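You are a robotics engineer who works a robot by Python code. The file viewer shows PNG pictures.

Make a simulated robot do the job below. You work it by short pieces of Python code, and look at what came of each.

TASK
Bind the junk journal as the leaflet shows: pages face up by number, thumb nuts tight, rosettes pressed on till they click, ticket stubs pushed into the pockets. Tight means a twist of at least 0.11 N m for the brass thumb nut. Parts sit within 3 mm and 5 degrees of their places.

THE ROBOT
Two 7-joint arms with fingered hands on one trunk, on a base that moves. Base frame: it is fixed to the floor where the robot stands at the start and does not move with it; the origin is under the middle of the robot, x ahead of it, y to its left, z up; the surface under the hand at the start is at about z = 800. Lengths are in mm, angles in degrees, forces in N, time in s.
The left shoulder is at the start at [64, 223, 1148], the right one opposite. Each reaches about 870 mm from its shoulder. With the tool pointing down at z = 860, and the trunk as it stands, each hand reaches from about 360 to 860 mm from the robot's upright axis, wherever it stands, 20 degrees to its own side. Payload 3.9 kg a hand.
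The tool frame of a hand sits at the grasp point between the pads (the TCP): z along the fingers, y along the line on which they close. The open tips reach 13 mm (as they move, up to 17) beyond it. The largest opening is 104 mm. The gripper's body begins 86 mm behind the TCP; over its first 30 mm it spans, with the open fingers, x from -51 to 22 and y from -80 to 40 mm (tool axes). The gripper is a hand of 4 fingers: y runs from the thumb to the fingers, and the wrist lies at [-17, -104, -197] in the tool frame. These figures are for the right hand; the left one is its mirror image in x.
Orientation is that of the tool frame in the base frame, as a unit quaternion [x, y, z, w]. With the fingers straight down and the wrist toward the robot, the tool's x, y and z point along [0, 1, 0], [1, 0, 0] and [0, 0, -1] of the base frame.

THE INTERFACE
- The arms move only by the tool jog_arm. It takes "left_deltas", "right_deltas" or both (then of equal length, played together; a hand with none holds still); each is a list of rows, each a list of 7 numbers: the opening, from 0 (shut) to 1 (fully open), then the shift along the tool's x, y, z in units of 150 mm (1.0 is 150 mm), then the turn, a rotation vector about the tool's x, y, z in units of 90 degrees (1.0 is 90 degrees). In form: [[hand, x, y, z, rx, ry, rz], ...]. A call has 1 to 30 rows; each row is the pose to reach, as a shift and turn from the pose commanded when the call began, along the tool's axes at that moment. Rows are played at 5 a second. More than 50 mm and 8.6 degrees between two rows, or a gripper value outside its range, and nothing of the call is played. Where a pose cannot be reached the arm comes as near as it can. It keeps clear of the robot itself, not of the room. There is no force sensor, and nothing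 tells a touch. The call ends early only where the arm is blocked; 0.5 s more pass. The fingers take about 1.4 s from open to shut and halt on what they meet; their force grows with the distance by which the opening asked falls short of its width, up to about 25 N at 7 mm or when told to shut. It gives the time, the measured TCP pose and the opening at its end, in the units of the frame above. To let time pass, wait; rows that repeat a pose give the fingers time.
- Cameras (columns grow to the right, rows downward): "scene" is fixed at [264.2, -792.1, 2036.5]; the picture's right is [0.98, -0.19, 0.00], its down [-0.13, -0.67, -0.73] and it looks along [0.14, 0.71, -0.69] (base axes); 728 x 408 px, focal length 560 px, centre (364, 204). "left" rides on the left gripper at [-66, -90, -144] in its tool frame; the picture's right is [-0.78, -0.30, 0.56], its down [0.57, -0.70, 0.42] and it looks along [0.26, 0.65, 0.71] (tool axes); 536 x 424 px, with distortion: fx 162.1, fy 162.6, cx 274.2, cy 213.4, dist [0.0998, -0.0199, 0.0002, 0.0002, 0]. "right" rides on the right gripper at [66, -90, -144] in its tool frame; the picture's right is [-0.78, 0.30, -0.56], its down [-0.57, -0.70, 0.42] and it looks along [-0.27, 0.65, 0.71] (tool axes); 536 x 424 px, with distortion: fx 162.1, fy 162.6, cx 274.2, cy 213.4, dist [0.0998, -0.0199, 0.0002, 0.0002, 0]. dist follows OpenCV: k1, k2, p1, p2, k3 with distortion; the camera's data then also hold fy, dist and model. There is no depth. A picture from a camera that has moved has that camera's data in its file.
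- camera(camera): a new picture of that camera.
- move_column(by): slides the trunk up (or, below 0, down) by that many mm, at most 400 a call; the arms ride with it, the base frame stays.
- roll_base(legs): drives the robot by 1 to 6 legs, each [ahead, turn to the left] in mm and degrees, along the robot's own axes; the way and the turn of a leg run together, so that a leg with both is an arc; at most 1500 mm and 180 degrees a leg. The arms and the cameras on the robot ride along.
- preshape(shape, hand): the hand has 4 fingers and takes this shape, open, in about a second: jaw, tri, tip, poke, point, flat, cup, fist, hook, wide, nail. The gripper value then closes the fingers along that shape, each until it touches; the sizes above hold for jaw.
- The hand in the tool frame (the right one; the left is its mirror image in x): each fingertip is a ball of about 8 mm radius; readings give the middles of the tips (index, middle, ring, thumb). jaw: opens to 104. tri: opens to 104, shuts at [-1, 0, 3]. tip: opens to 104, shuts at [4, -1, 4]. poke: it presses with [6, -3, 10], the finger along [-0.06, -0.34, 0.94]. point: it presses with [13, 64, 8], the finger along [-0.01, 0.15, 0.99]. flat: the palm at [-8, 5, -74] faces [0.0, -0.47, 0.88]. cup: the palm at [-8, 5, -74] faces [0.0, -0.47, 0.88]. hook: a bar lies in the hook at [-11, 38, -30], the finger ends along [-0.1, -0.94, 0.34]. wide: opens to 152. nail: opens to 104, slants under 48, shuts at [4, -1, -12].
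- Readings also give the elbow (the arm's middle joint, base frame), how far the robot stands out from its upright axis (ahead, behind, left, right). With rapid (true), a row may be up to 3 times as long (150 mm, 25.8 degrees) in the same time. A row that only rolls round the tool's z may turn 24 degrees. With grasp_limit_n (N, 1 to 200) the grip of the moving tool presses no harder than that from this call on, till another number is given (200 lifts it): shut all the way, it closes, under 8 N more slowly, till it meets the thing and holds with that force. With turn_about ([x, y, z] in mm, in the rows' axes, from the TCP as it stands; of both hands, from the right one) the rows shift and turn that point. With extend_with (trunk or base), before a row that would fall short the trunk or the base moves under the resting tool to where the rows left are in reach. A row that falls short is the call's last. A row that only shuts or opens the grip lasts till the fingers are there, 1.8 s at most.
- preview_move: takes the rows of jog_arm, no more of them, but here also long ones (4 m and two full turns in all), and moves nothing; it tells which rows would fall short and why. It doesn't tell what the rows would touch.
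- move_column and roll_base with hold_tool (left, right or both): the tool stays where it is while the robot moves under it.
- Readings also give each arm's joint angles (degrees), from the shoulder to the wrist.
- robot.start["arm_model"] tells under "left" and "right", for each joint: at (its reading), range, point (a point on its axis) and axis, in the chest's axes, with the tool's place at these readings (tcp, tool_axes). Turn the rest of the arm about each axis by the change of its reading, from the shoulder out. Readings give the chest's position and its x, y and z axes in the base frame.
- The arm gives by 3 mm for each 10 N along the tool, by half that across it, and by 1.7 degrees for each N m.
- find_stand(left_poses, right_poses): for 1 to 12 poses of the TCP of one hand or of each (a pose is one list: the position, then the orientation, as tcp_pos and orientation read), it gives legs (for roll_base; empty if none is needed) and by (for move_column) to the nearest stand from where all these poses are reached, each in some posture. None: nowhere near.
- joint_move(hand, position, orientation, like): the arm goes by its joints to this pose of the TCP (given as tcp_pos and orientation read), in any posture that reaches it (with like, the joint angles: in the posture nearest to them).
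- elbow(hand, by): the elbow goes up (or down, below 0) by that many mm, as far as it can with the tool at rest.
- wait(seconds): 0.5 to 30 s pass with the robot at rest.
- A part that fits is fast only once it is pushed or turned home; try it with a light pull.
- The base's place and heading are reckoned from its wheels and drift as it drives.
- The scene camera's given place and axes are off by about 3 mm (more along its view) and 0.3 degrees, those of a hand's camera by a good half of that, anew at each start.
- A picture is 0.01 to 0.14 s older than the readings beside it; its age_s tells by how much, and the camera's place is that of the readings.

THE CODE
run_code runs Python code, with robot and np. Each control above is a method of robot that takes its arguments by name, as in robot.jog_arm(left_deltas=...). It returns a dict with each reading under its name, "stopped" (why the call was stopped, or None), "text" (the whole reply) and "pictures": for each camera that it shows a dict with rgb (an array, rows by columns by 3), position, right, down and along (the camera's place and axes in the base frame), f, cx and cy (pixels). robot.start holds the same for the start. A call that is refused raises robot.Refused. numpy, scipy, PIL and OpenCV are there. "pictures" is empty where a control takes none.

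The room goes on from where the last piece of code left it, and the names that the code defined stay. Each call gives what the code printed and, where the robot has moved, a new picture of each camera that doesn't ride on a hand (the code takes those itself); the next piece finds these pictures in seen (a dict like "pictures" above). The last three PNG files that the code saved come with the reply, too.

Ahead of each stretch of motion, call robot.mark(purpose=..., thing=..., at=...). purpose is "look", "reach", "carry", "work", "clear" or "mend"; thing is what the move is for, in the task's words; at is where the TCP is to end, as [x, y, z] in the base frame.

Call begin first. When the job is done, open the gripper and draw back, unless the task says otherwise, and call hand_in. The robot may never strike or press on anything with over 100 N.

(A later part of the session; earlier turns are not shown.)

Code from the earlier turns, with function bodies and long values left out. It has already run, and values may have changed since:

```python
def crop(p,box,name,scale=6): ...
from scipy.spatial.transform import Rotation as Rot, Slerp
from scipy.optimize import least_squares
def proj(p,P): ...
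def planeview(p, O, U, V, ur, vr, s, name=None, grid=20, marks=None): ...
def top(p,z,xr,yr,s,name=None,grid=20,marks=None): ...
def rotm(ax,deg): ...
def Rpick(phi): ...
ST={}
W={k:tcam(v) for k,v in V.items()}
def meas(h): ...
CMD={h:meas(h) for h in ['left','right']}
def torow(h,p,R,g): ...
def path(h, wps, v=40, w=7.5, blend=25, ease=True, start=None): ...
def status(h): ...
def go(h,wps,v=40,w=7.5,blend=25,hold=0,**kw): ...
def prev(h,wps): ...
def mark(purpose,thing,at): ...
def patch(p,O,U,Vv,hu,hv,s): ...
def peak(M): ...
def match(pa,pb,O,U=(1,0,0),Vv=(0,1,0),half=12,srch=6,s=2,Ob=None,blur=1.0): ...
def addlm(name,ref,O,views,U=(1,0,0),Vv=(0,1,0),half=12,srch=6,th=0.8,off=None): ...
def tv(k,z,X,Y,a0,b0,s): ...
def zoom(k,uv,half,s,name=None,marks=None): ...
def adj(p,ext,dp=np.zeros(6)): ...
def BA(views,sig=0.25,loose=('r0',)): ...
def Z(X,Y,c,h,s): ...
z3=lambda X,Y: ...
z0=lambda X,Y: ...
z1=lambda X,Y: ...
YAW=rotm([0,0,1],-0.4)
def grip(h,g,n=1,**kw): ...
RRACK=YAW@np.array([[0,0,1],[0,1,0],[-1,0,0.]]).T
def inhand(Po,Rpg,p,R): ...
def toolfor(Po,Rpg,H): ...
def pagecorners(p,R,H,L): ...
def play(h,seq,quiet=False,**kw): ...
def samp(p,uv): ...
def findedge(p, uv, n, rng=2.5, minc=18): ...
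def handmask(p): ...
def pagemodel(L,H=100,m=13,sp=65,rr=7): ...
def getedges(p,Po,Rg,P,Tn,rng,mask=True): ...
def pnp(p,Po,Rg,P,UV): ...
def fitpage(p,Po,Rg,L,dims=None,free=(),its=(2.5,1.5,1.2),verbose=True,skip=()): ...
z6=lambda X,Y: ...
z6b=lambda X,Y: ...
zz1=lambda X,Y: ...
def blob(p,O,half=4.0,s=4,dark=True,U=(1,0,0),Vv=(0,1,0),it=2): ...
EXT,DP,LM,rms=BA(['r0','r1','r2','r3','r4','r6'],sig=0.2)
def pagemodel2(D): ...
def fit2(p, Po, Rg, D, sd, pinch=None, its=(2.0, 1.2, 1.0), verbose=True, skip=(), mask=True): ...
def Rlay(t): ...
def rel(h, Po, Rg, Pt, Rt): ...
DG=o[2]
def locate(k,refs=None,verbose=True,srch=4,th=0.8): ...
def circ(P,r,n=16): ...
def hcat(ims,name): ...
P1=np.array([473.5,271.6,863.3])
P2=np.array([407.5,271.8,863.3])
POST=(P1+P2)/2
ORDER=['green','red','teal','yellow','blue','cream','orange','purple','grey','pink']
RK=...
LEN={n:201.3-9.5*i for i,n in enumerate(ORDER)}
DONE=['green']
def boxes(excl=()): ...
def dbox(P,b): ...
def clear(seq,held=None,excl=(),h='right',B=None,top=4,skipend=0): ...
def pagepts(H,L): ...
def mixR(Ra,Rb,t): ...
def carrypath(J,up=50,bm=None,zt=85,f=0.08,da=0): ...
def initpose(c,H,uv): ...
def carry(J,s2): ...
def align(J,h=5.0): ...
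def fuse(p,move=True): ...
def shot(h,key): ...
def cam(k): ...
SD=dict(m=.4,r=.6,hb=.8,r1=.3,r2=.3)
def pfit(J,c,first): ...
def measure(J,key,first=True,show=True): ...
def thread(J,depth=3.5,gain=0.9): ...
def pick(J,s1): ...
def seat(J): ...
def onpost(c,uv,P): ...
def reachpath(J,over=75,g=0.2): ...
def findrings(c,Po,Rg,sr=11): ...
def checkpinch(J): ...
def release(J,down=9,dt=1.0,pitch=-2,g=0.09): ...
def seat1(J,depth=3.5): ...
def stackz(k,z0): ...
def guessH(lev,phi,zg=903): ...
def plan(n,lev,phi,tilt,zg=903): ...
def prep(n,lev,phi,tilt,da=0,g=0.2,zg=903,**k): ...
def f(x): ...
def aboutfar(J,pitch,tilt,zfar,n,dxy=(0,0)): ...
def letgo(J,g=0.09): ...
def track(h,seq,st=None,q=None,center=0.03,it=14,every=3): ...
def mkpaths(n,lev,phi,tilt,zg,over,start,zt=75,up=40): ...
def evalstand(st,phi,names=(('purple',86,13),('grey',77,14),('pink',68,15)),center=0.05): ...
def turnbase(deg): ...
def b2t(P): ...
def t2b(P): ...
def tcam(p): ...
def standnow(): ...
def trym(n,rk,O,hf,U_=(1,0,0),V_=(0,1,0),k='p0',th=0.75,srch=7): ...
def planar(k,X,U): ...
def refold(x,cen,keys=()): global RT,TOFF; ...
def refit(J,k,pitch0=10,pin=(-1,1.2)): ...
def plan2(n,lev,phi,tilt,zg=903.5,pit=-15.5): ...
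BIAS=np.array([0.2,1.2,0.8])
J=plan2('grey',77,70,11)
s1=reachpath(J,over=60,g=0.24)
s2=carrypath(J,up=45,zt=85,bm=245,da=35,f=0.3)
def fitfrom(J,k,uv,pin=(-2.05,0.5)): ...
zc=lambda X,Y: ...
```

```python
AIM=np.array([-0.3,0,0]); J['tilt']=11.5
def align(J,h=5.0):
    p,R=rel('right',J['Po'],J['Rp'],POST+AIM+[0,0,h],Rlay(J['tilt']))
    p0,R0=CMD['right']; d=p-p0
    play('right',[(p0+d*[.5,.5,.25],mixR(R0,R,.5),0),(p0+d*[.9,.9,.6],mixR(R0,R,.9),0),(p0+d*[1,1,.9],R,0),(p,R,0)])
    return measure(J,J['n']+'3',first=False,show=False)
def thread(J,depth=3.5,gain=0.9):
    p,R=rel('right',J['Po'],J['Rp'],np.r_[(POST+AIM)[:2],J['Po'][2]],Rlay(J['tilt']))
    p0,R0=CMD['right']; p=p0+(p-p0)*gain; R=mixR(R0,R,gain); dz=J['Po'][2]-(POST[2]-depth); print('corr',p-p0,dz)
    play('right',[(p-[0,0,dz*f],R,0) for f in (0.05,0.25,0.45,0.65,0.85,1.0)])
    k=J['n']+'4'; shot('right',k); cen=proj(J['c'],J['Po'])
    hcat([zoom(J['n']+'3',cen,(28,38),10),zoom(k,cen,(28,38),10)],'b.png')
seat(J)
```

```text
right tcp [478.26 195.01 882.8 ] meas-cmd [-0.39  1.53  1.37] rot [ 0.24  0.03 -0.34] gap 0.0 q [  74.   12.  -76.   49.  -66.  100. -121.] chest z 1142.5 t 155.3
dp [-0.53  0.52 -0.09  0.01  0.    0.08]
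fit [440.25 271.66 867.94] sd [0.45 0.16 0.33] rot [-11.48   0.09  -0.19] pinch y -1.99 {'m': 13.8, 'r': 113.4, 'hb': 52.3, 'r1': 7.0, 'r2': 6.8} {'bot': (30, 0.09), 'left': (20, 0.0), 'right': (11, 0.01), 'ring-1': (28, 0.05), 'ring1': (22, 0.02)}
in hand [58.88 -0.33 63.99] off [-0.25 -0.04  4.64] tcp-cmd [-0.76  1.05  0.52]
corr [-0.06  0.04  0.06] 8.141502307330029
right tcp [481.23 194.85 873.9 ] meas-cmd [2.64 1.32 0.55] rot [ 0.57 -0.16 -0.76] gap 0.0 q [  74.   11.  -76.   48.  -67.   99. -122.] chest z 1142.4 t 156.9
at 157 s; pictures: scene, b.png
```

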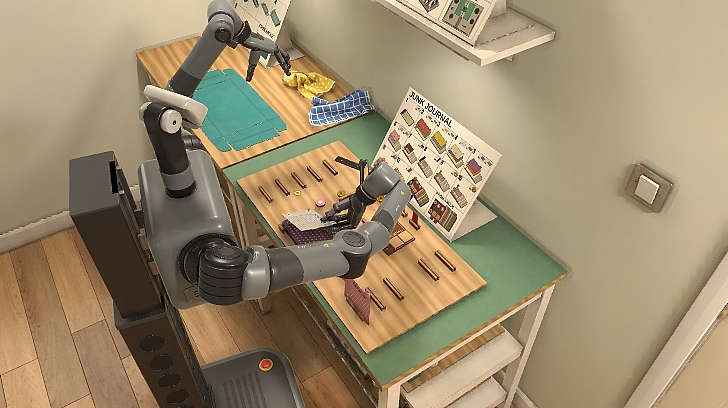

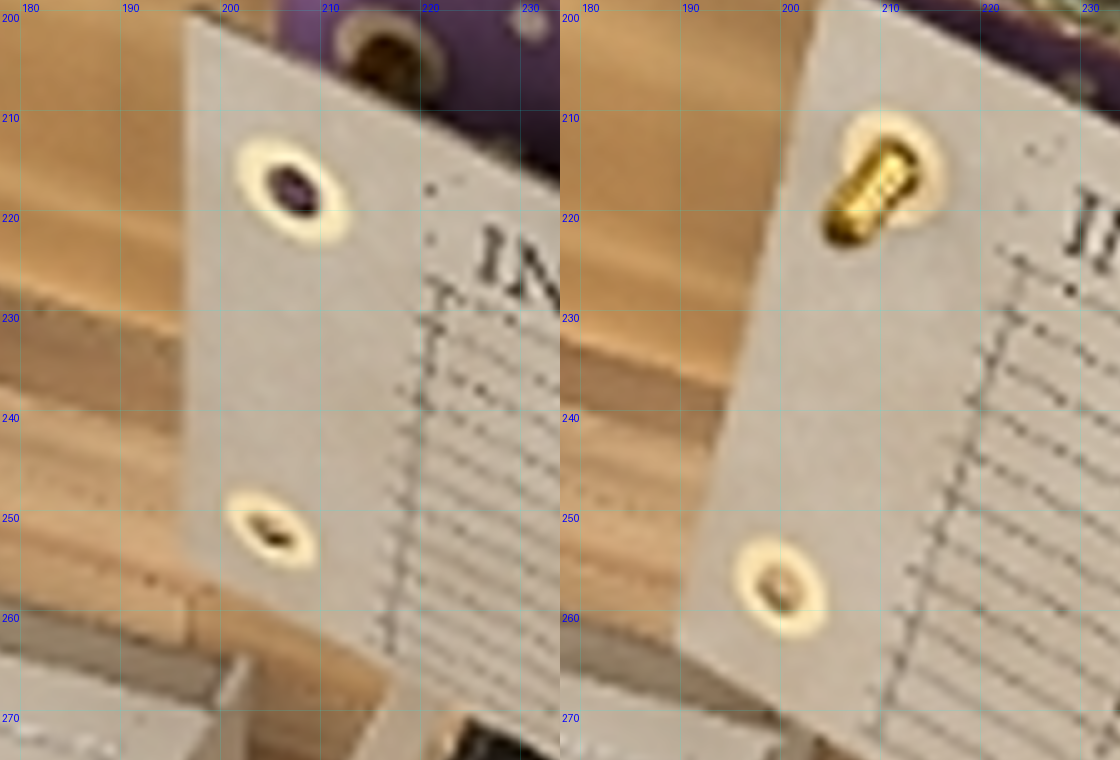

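```python
print(ST['right_fingertips'])
cen=np.round(proj(J['c'],J['Po'])); zc=lambda X,Y:Z(X-560,Y,cen,(28,38),10)
o=fitfrom(J,'grey4',np.array([zc(893,167),zc(780,588)]),pin=(-0.7,1.2))
crop(seen['scene'],(270,180,370,270),'b.png',10)
```

```text
[[7.2, 9.0, 5.3], [-11.2, 3.1, 3.4], [-29.0, 0.5, -0.6], [2.9, 3.6, -1.0]]
[-0.74  0.34  0.6  -0.02 -0.01  0.11]
fit [441.82 272.22 861.17] sd [0.65 0.23 0.49] rot [-15.16  15.79  -0.65] pinch y 1.36 {'m': 13.9, 'r': 112.9, 'hb': 52.1, 'r1': 7.0, 'r2': 7.0} {'bot': (28, 0.01), 'left': (22, 0.1), 'right': (14, 0.05), 'ring-1': (26, 0.01), 'ring1': (28, 0.01)}
far [473.58 270.67 852.35] near [410.06 273.77 870.  ] tcp-cmd [1.74 1.06 0.47]
tcp in page [ 37.34 -79.19   2.23] rel [-10.34  26.19   2.62]
at 157 s; pictures: a.png, b.png
```

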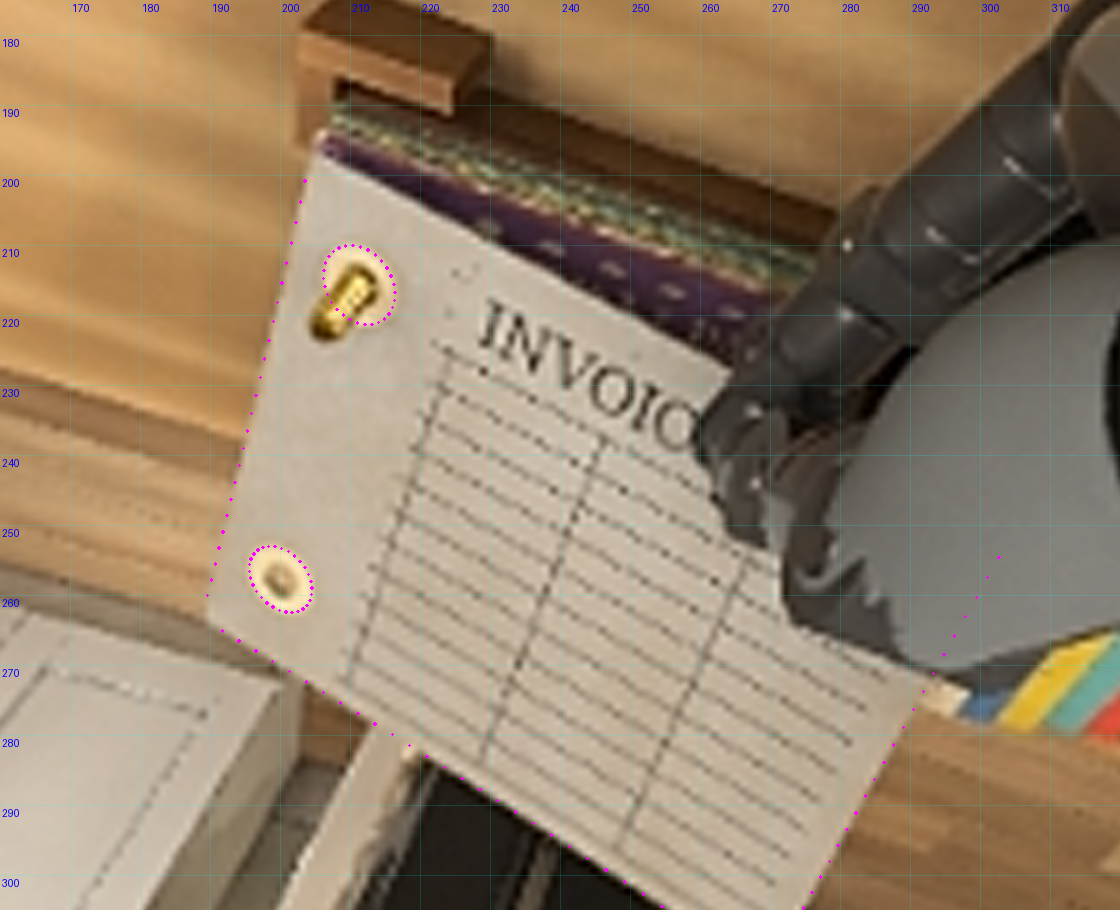

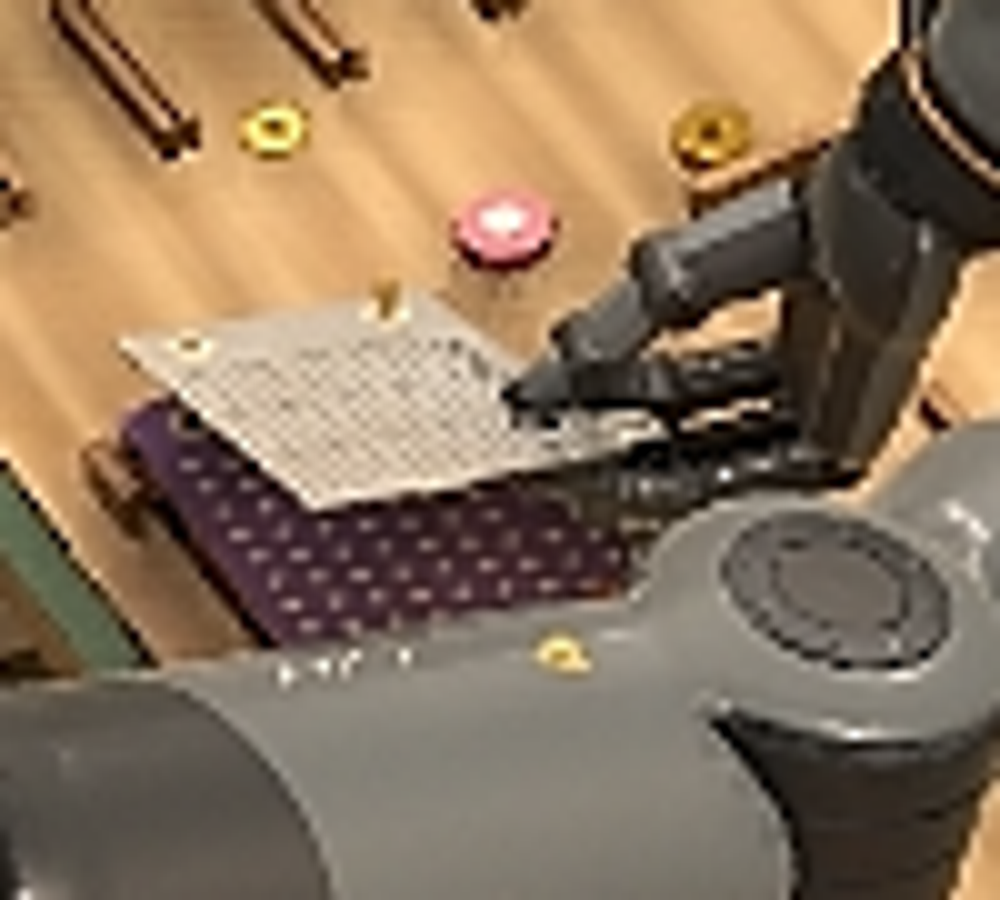

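```python
mark('mend','page 9 (grey), pivoted in the pinch',CMD['right'][0])
seq=aboutfar(J,8,11.5,857.5,5,(0,-0.6)); seq=[(p+np.array([2.3,0,0])*min(1,(i+1)/2),R,g) for i,(p,R,g) in enumerate(seq)]
print([(s[0]-CMD['right'][0]).round(1) for s in seq])
play('right',seq); shot('right','grey4b'); o=refit(J,'grey4b',0,pin=(0.5,1.5))
```

```text
[array([ 1.1, -0.2,  0.1]), array([ 2.1, -0.3,  0.2]), array([ 2.1, -0.5,  0.4]), array([ 2.1, -0.6,  0.5]), array([ 2.1, -0.8,  0.6])]
right tcp [480.53 195.25 874.8 ] meas-cmd [-0.17  2.5   0.87] rot [-0.2   0.03 -0.02] gap 0.0 q [  73.   16.  -75.   56.  -70.   93. -123.] chest z 1142.5 t 158.3
[-0.47 -0.68 -0.05  0.02  0.01  0.02] [[7.1, 8.2, 5.4], [-11.3, 3.3, 2.6], [-29.4, 0.3, -0.6], [2.9, 3.6, -1.0]]
weak ring 1 0.47143131
fit [453.17 275.12 865.98] sd [0.9  0.46 0.96] rot [-9.51 21.01  9.62] pinch y -0.59 {'m': 13.6, 'r': 113.7, 'hb': 52.8, 'r1': 7.3, 'r2': 6.2} {'bot': (22, 0.45), 'left': (8, 0.44), 'right': (2, 0.39), 'ring-1': (30, 0.15), 'ring1': (19, 0.18)}
far [483.53 279.5  853.81] near [422.81 270.75 878.15] tcp-cmd [-0.74  1.25  0.15]
tcp in page [ 10.9  -85.12   1.11]
at 158 s; pictures: scene, a.png
```

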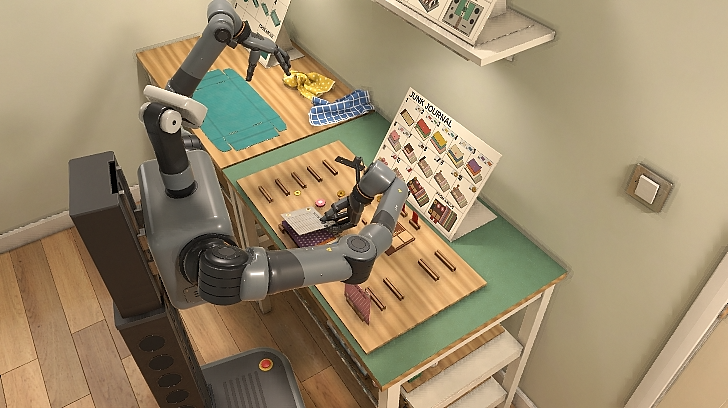

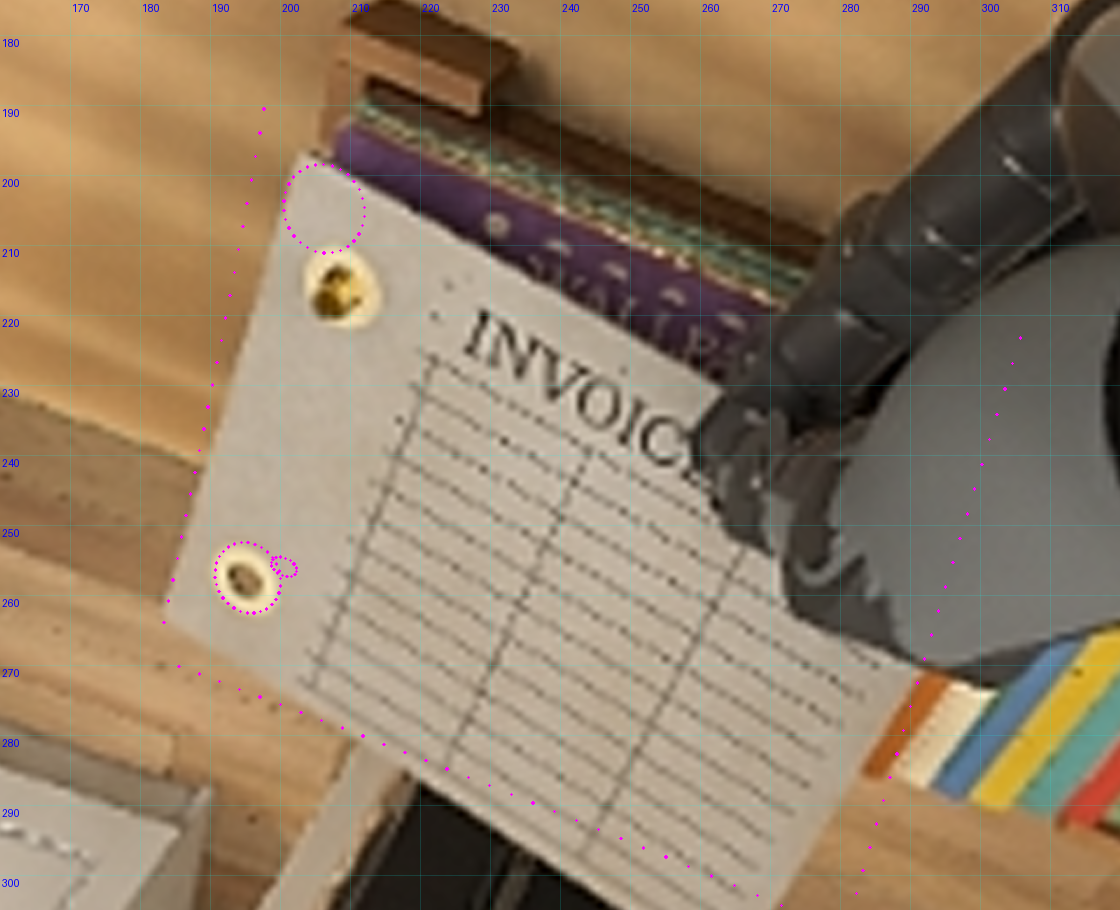

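```python
def fitholes(J,k,uv,pitch,tilt,zfar,pin):
    c=cam(k); Rg=rotm([0,1,0],pitch)@Rlay(tilt); F=np.r_[P1[:2],zfar]; Po=F-33*Rg[:,0]
    J['H']=inhand(Po,Rg,c['tcp'],c['R']); return fitfrom(J,k,uv,pin)
zc=lambda X,Y:Z(X,Y,(240,240),(80,65),7)
o=fitholes(J,'grey4b',np.array([zc(342,289),zc(245,579)]),8,11.5,858,(0.7,1.5))
```

```text
[-0.47 -0.68 -0.05  0.02  0.01  0.02]
fit [440.2 274.4 862.8] sd [0.59 0.25 0.55] rot [-10.87   8.9   -1.99] pinch y 1.36 {'m': 14.0, 'r': 113.2, 'hb': 52.1, 'r1': 7.0, 'r2': 6.9} {'bot': (29, 0.07), 'left': (24, 0.03), 'right': (15, 0.09), 'ring-1': (22, 0.02), 'ring1': (30, 0.09)}
far [472.79 272.78 857.83] near [407.62 276.01 867.76] tcp-cmd [-0.74  1.25  0.15]
tcp in page [ 41.5  -80.27   2.31] rel [-9.35 27.08 -0.52]
at 158 s; pictures: a.png
```

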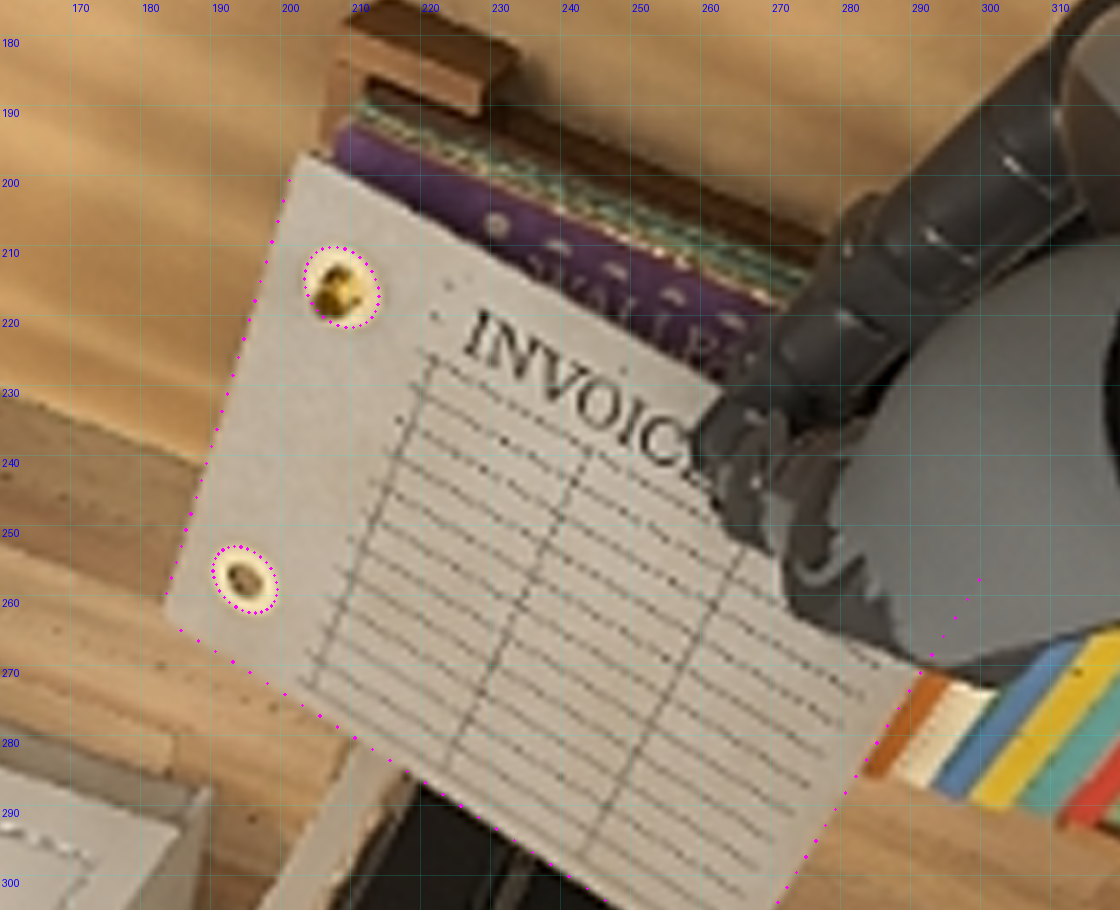

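```python
ims=[]
for k in ['blue2','purple2','grey2','grey4','grey4b']:
    ims.append(top(cam(k),829.5,(465,510),(255,305),5.5,None,5))
hcat(ims,'a.png')
ims=[]
for k in ['blue5','purple2','grey4','grey4b']:
    if k not in DP: locate(k,verbose=False)
    c=cam(k); d=P1-c['position']; u=np.array([d[1],-d[0],0]); u/=np.linalg.norm(u)
    ims.append(planeview(c,P1*[1,1,0],u,[0,0,1],(-10,10),(872,840),14,None,5))
hcat(ims,'b.png')
```

```text
at 158 s; pictures: a.png, b.png
```

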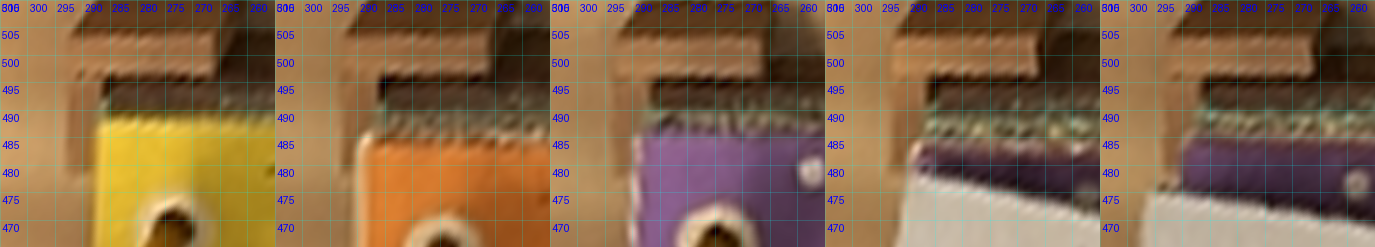

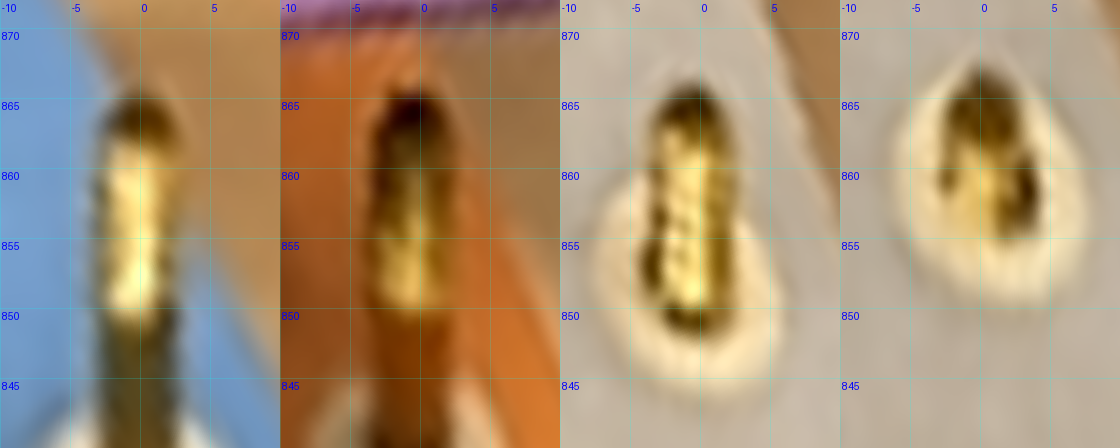

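```python
F=J['Po']+33*J['Rp'][:,0]
seq=aboutfar(J,6.5,10.5,858,3,(F-P1)[:2]+[0.3,-0.4]); print([(s[0]-CMD['right'][0]).round(1) for s in seq])
play('right',seq); shot('right','grey4c'); locate('grey4c',verbose=False); c=cam('grey4c')
uv=proj(c,np.array([c['tcp']+c['R']@(J['H'][0]+J['H'][1][:,0]*s) for s in (33,-33)]))
o=fitfrom(J,'grey4c',uv,(1.3,1.0))
```

```text
[array([ 1.1, -0.1, -0.1]), array([ 2.2, -0.1, -0.2]), array([ 3.3, -0.1, -0.2])]
right tcp [484.84 193.11 874.4 ] meas-cmd [0.86 0.49 0.7 ] rot [-0.04 -0.01 -0.28] gap 0.0 q [  74.   15.  -76.   55.  -71.   93. -126.] chest z 1142.4 t 159.2
[-1.22  0.98  0.09  0.08  0.03  0.13]
fit [440.4  272.52 862.27] sd [0.52 0.21 0.52] rot [-10.32   6.7    0.34] pinch y 1.41 {'m': 14.1, 'r': 113.2, 'hb': 52.0, 'r1': 7.0, 'r2': 6.9} {'bot': (30, 0.05), 'left': (24, 0.03), 'right': (14, 0.06), 'ring-1': (17, 0.09), 'ring1': (30, 0.1)}
far [473.17 272.37 858.43] near [407.62 272.67 866.12] tcp-cmd [-0.74  1.1   0.37]
tcp in page [ 41.53 -80.34   2.36] rel [-9.39 27.14 -0.48]
at 159 s; pictures: scene, a.png
```

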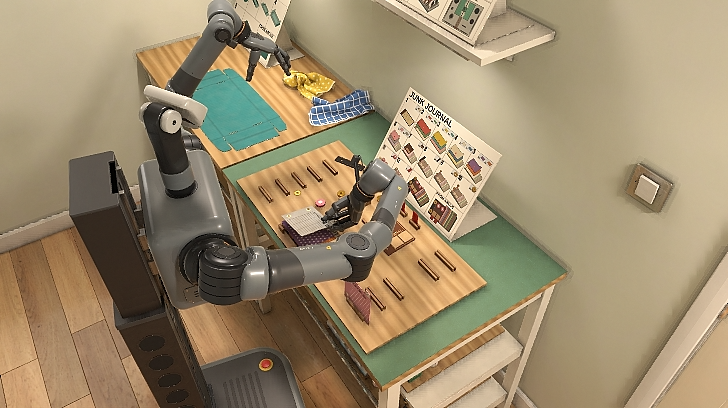

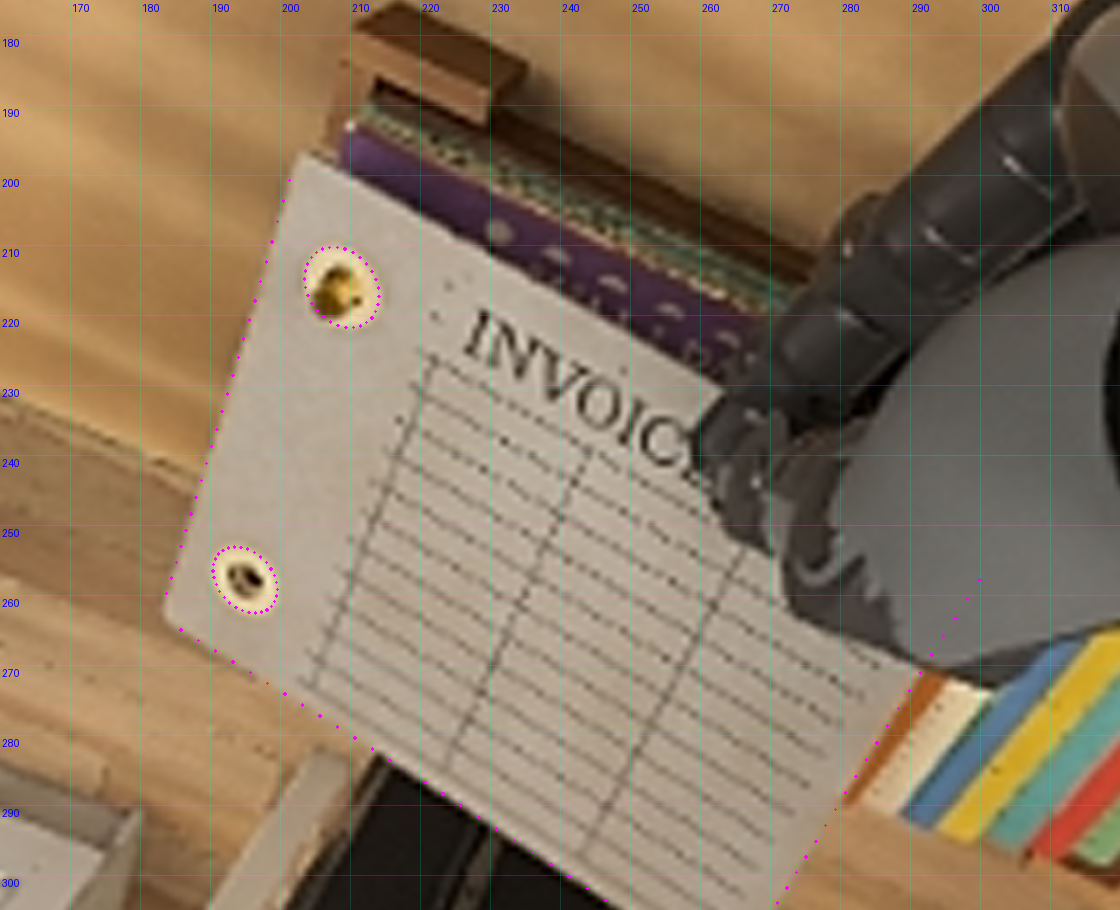

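```python
F=J['Po']+33*J['Rp'][:,0]
seq=aboutfar(J,-0.5,10.3,857.5,4,(F-P1)[:2]+[0.1,-0.3]); print([(s[0]-CMD['right'][0]).round(1) for s in seq])
play('right',seq); shot('right','grey4d'); zoom('grey4d',(240,240),(80,65),7,'a.png'); print(ST['right_fingertips'])
```

```text
[array([-0.4, -0.1,  0.1]), array([-0.9, -0.1,  0.2]), array([-1.3, -0.2,  0.2]), array([-1.8, -0.3,  0.3])]
right tcp [482.54 193.32 873.7 ] meas-cmd [ 0.38  0.99 -0.29] rot [ 0.05  0.3  -0.24] gap 0.0 q [  74.   19.  -75.   64.  -74.   88. -123.] chest z 1142.5 t 160.3
[[6.4, 6.7, 4.8], [-11.3, 3.3, 2.6], [-29.4, 0.3, -0.6], [2.9, 3.6, -1.0]]
at 160 s; pictures: scene, a.png
```

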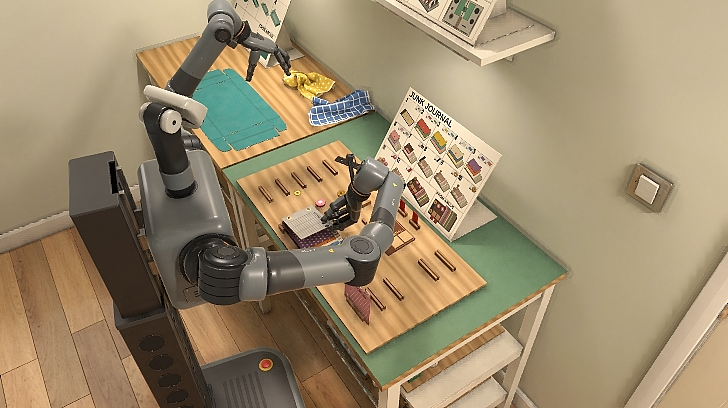

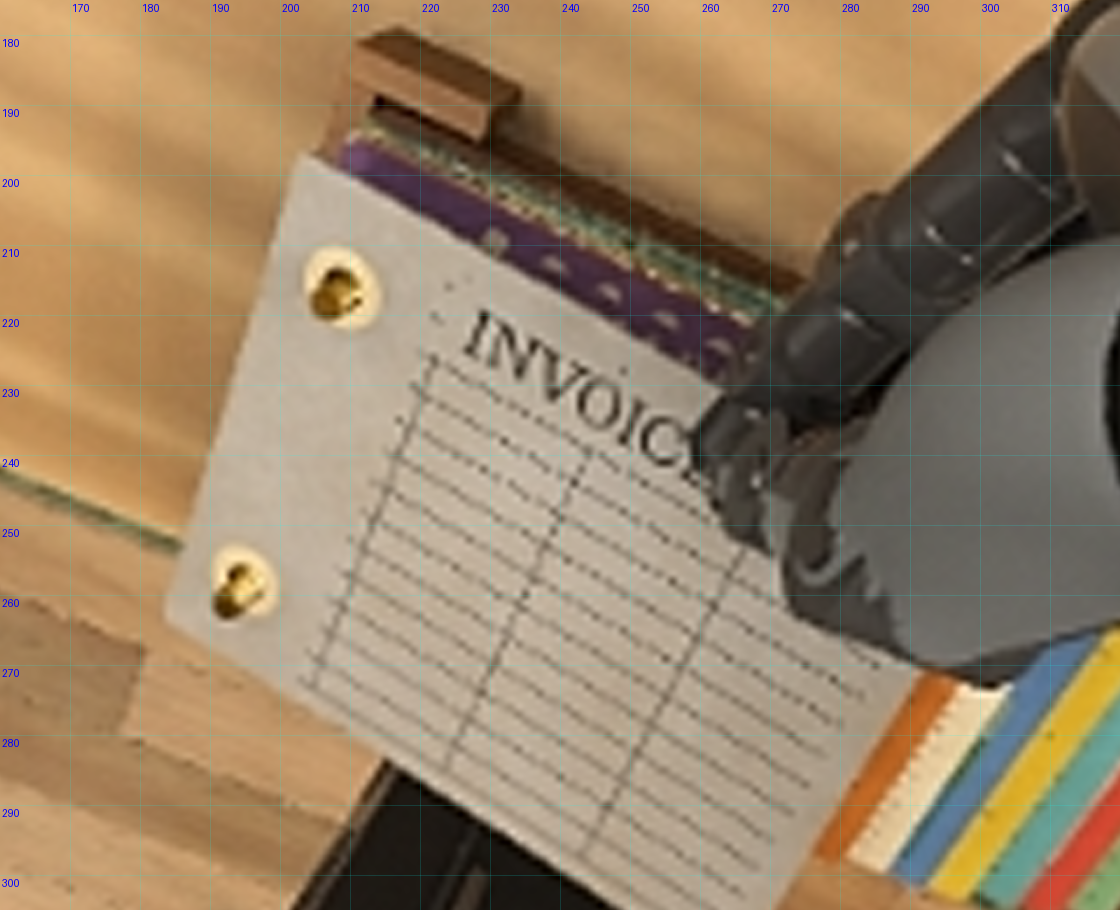

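```python
def letgo(J,g=0.09):
    p,R=CMD['right']; d=-R[:,2]*[1,1,0]; d/=np.linalg.norm(d)
    mark('clear','page %d (%s)'%(ORDER.index(J['n'])+1,J['n']),p+d*45+[0,0,35])
    grip('right',g); DONE.append(J['n'])
    go('right',[(p+d*30+[0,0,1],R,g),(p+d*45+[0,0,35],R,0.2)],v=14,blend=6)
    k=J['n']+'5'; shot('right',k); zoom(k,(260,225),(110,95),4,'c.png')
letgo(J)
locate('grey5'); c=cam('grey5'); print(stackz('grey5',848))
def postviews(k,Ps=None,name='b.png',z=(872,840)):
    c=cam(k); ims=[]
    for P in (Ps or (P1,P2)):
        d=P-c['position']; u=np.array([d[1],-d[0],0]); u/=np.linalg.norm(u); print('u',u,'elev',np.degrees(np.arctan2(-d[2],np.linalg.norm(d[:2]))).round(1))
        ims.append(planeview(c,P*[1,1,0],u,[0,0,1],(-10,10),z,16,None,5))
    hcat(ims,name)
postviews('grey5')
```

```text
right tcp [482.73 193.24 873.6 ] meas-cmd [ 0.56  0.92 -0.39] rot [ 0.12  0.4  -0.34] gap 9.0 q [  74.   19.  -75.   64.  -74.   88. -123.] chest z 1142.5 t 161.8
[[8.2, 13.3, 3.7], [-11.2, 12.5, 3.8], [-31.1, 13.7, 0.7], [-0.4, -13.1, 3.2]]
right tcp [525.26 178.03 908.7 ] meas-cmd [ 0.57  0.42 -0.29] rot [-0.21  0.05 -0.24] gap 20.6 q [  79.   18.  -74.   54.  -72.   93. -128.] chest z 1142.4 t 163.5
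locate [-0.63  0.26  0.87  0.02  0.03 -0.04] {'ros': (0.05, 0.04), 'rail': (0.08, 0.12), 'rail2': (-0.51, -0.12), 'jig': (-0.07, -0.03), 'jig2': (0.01, 0.02)}
[848.8, 847.2]
u [0.45 0.9  0.  ] elev 50.0
u [0.33 0.95 0.  ] elev 41.0
at 164 s; pictures: scene, c.png, b.png
```

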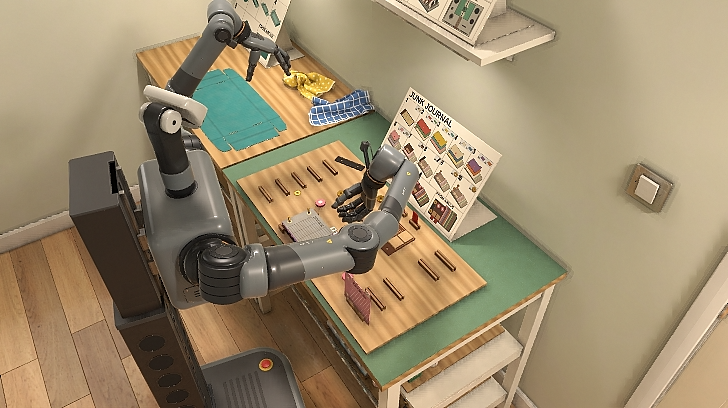

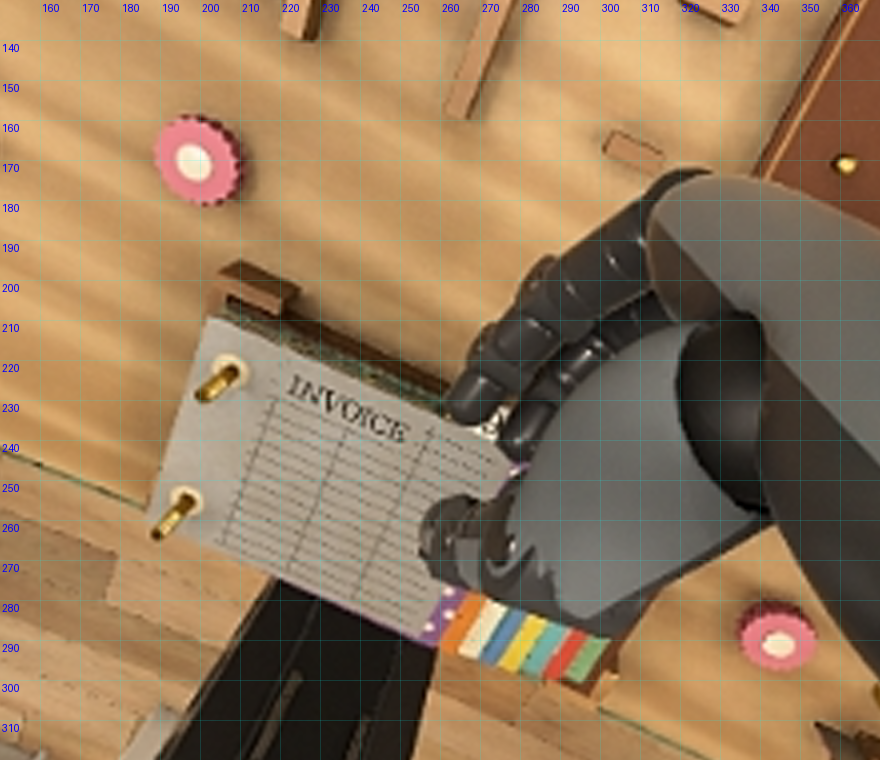

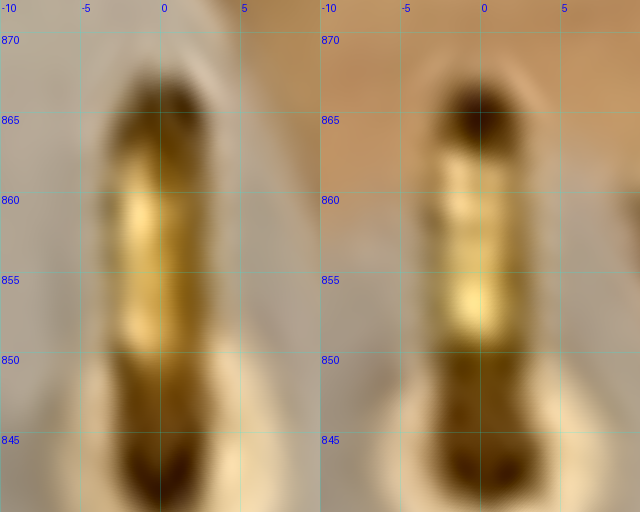

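```python
def boxes(excl=()):
    B={'board':([350,-210,700],[760,575,813]),'stack':([385,70,813],[503,297,829.5+1.5*len(DONE)]),'tickets':([716,55,813],[735,165,862]),'cover':([580,20,813],[692,138,828]),'leaf':([775,-30,800],[800,390,860]),'leaf2':([810,-30,860],[850,390,930]),'leaf3':([850,-30,930],[930,390,1070]),'rosR':([433,2,813],[467,37,825])}
    for n,(a,b) in RK.items():
        if n not in DONE and n not in excl:
            L=LEN[n]; B[n]=([a,b-L/2,813],[a+8,b+L/2,917]); B[n+'tab']=([a,b-L/2,813],[a+9,b-L/2+28,928])
    for i,P in enumerate((P1,P2)): B['post%d'%i]=(P-[3,3,33],P+[3,3,0])
    return B
J=plan('pink',68,70,12,902); J['pg']=J['pg']-BIAS-[1,0,0]; J['ph']=J['ph']+[0,-1,4]
p,R=CMD['right']; pg,Rg=J['pg'],J['Rg']
s1=path('right',[([505,60,955],mixR(R,Rg,.35),.22),(pg+[6,0,45],Rg,.22),(pg,Rg,.22)],blend=15)
s2=path('right',[(pg+[0,0,30],Rg,0),([470,20,965],mixR(Rg,J['Rh'],.3),0),(J['ph']+[8,-10,28],mixR(Rg,J['Rh'],.9),0),(J['ph'],J['Rh'],0)],start=(pg,Rg,0),blend=15)
print(len(s1),len(s2),pg,J['ph'])
clear(s1[:-3]); clear(s2,pagepts(J['H'],J['L']),excl=['pink'],top=6)
r=prev('right',(s1+s2)[:30]); print(track('right',s1+s2,every=3)[:2])
```

```text
11 14 [ 412.8 -111.8  901.2] [478.41 203.87 897.96]
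[(('hand', 'pink'), (24.1, 6)), (('hand', 'pinktab'), (35.1, 6)), (('hand', 'stack'), (49.5, 0)), (('hand', 'cover'), (53.3, 0))]
[(('hand', 'stack'), (10.9, 12)), (('held', 'post0'), (20.7, 12)), (('held', 'post1'), (20.8, 12)), (('held', 'stack'), (26.2, 2)), (('held', 'rosR'), (29.6, 1)), (('hand', 'board'), (31.5, 12))]
every row is in reach
right fingertips at the last pose, as now bent (base frame): [[362.0, 381.0, 879.0], [362.0, 362.0, 881.0], [367.0, 342.0, 882.0], [358.0, 376.0, 917.0]]
0 0.0 25 [  79.   24.  -74.   63.  -73.   90. -127.] [ 382. -161. 1115.]
3 0.0 37 [  77.   54.  -70.   96.  -79.   78. -126.] [ 310. -287. 1159.]
6 0.0 21 [  66.   86.  -64.  123.  -87.   57. -130.] [ 169. -362. 1192.]
9 0.0 8 [  49.  114.  -67.  136.  -87.   22. -147.] [  46. -350. 1247.]
12 0.0 9 [  52.  105.  -59.  135.  -89.   38. -136.] [  80. -362. 1226.]
15 0.0 29 [  69.   68.  -60.  115.  -89.   73. -119.] [ 249. -334. 1160.]
18 0.0 31 [  77.   46.  -70.   94.  -79.   84. -115.] [ 335. -259. 1146.]
21 0.0 22 [  81.   25.  -78.   67.  -65.   93. -116.] [ 383. -164. 1127.]
24 0.0 13 [  80.    9.  -86.   43.  -54.  102. -121.] [ 389.  -87. 1092.]
(np.float64(7.047863041008441), np.float64(5.901077327417606e-13))
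at 164 s; pictures: scene
```

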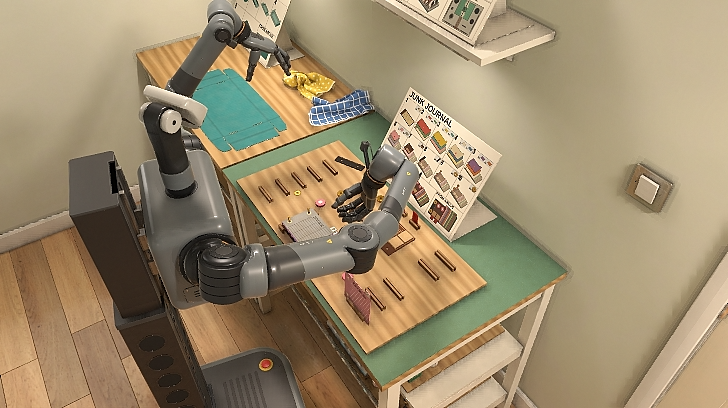

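```python
shot('scene','sc9'); s=W['sc9']; p,R=meas('right')
planeview(s,p+R[:,0]*-11,-R[:,2],R[:,1],(-30,140),(-80,90),5,'a.png',10)
planeview(W['grey5'],W['grey5']['tcp']+W['grey5']['R'][:,0]*7,-W['grey5']['R'][:,2],W['grey5']['R'][:,1],(-30,140),(-80,90),5,'b.png',10)
print(ST['right_fingertips'])
```

```text
[[8.5, 17.1, 4.5], [-11.0, 18.0, 4.4], [-30.5, 19.1, 0.0], [-0.1, -18.4, 3.8]]
at 164 s; pictures: a.png, b.png
```

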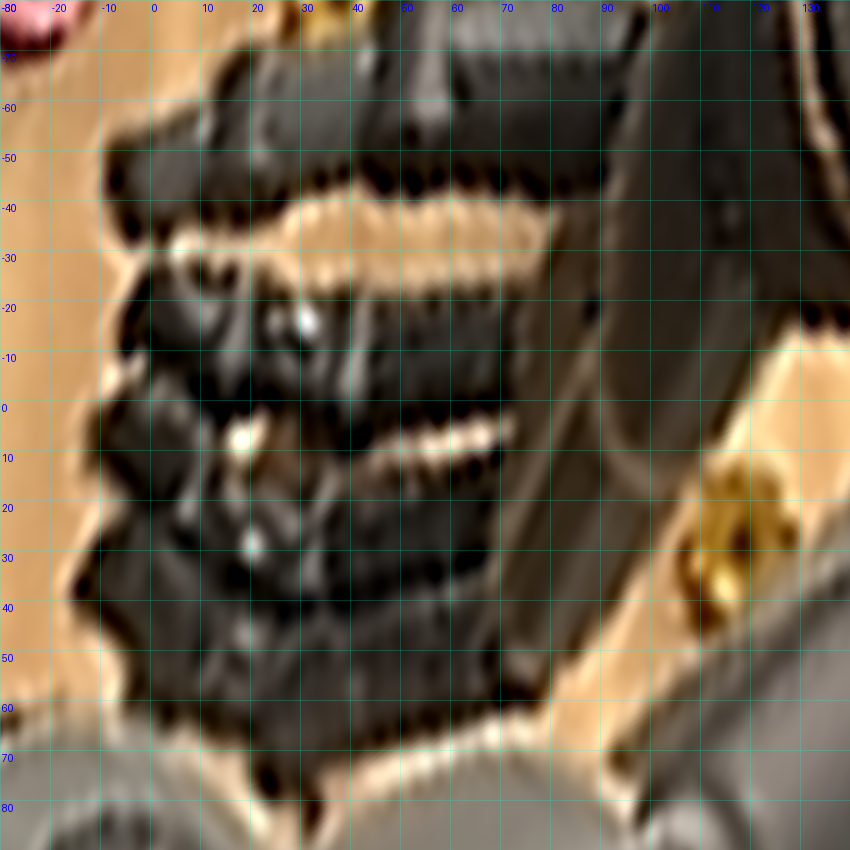

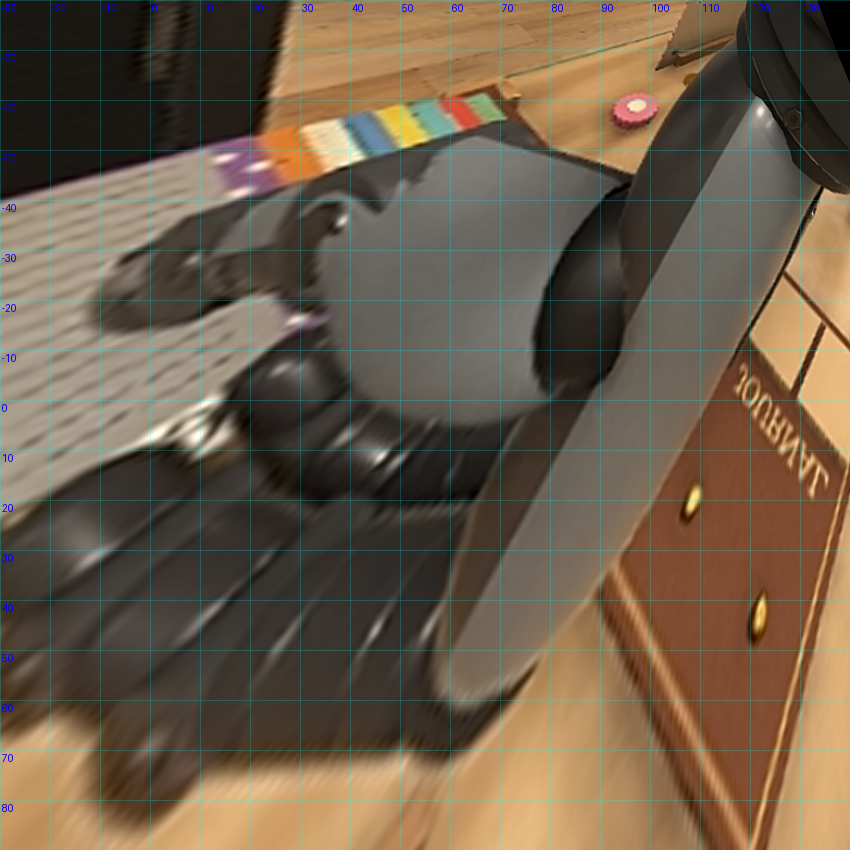

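```python
for k,n in [('p0','a.png'),('purple1','b.png')]:
    planeview(cam(k),[409.5,-86.5,813],YAW@[0,1,0],YAW@rotm([0,1,0],3.2)@[0,0,1],(70,-75),(130,-10),7,n,10)
```

```text
at 164 s; pictures: a.png, b.png
```

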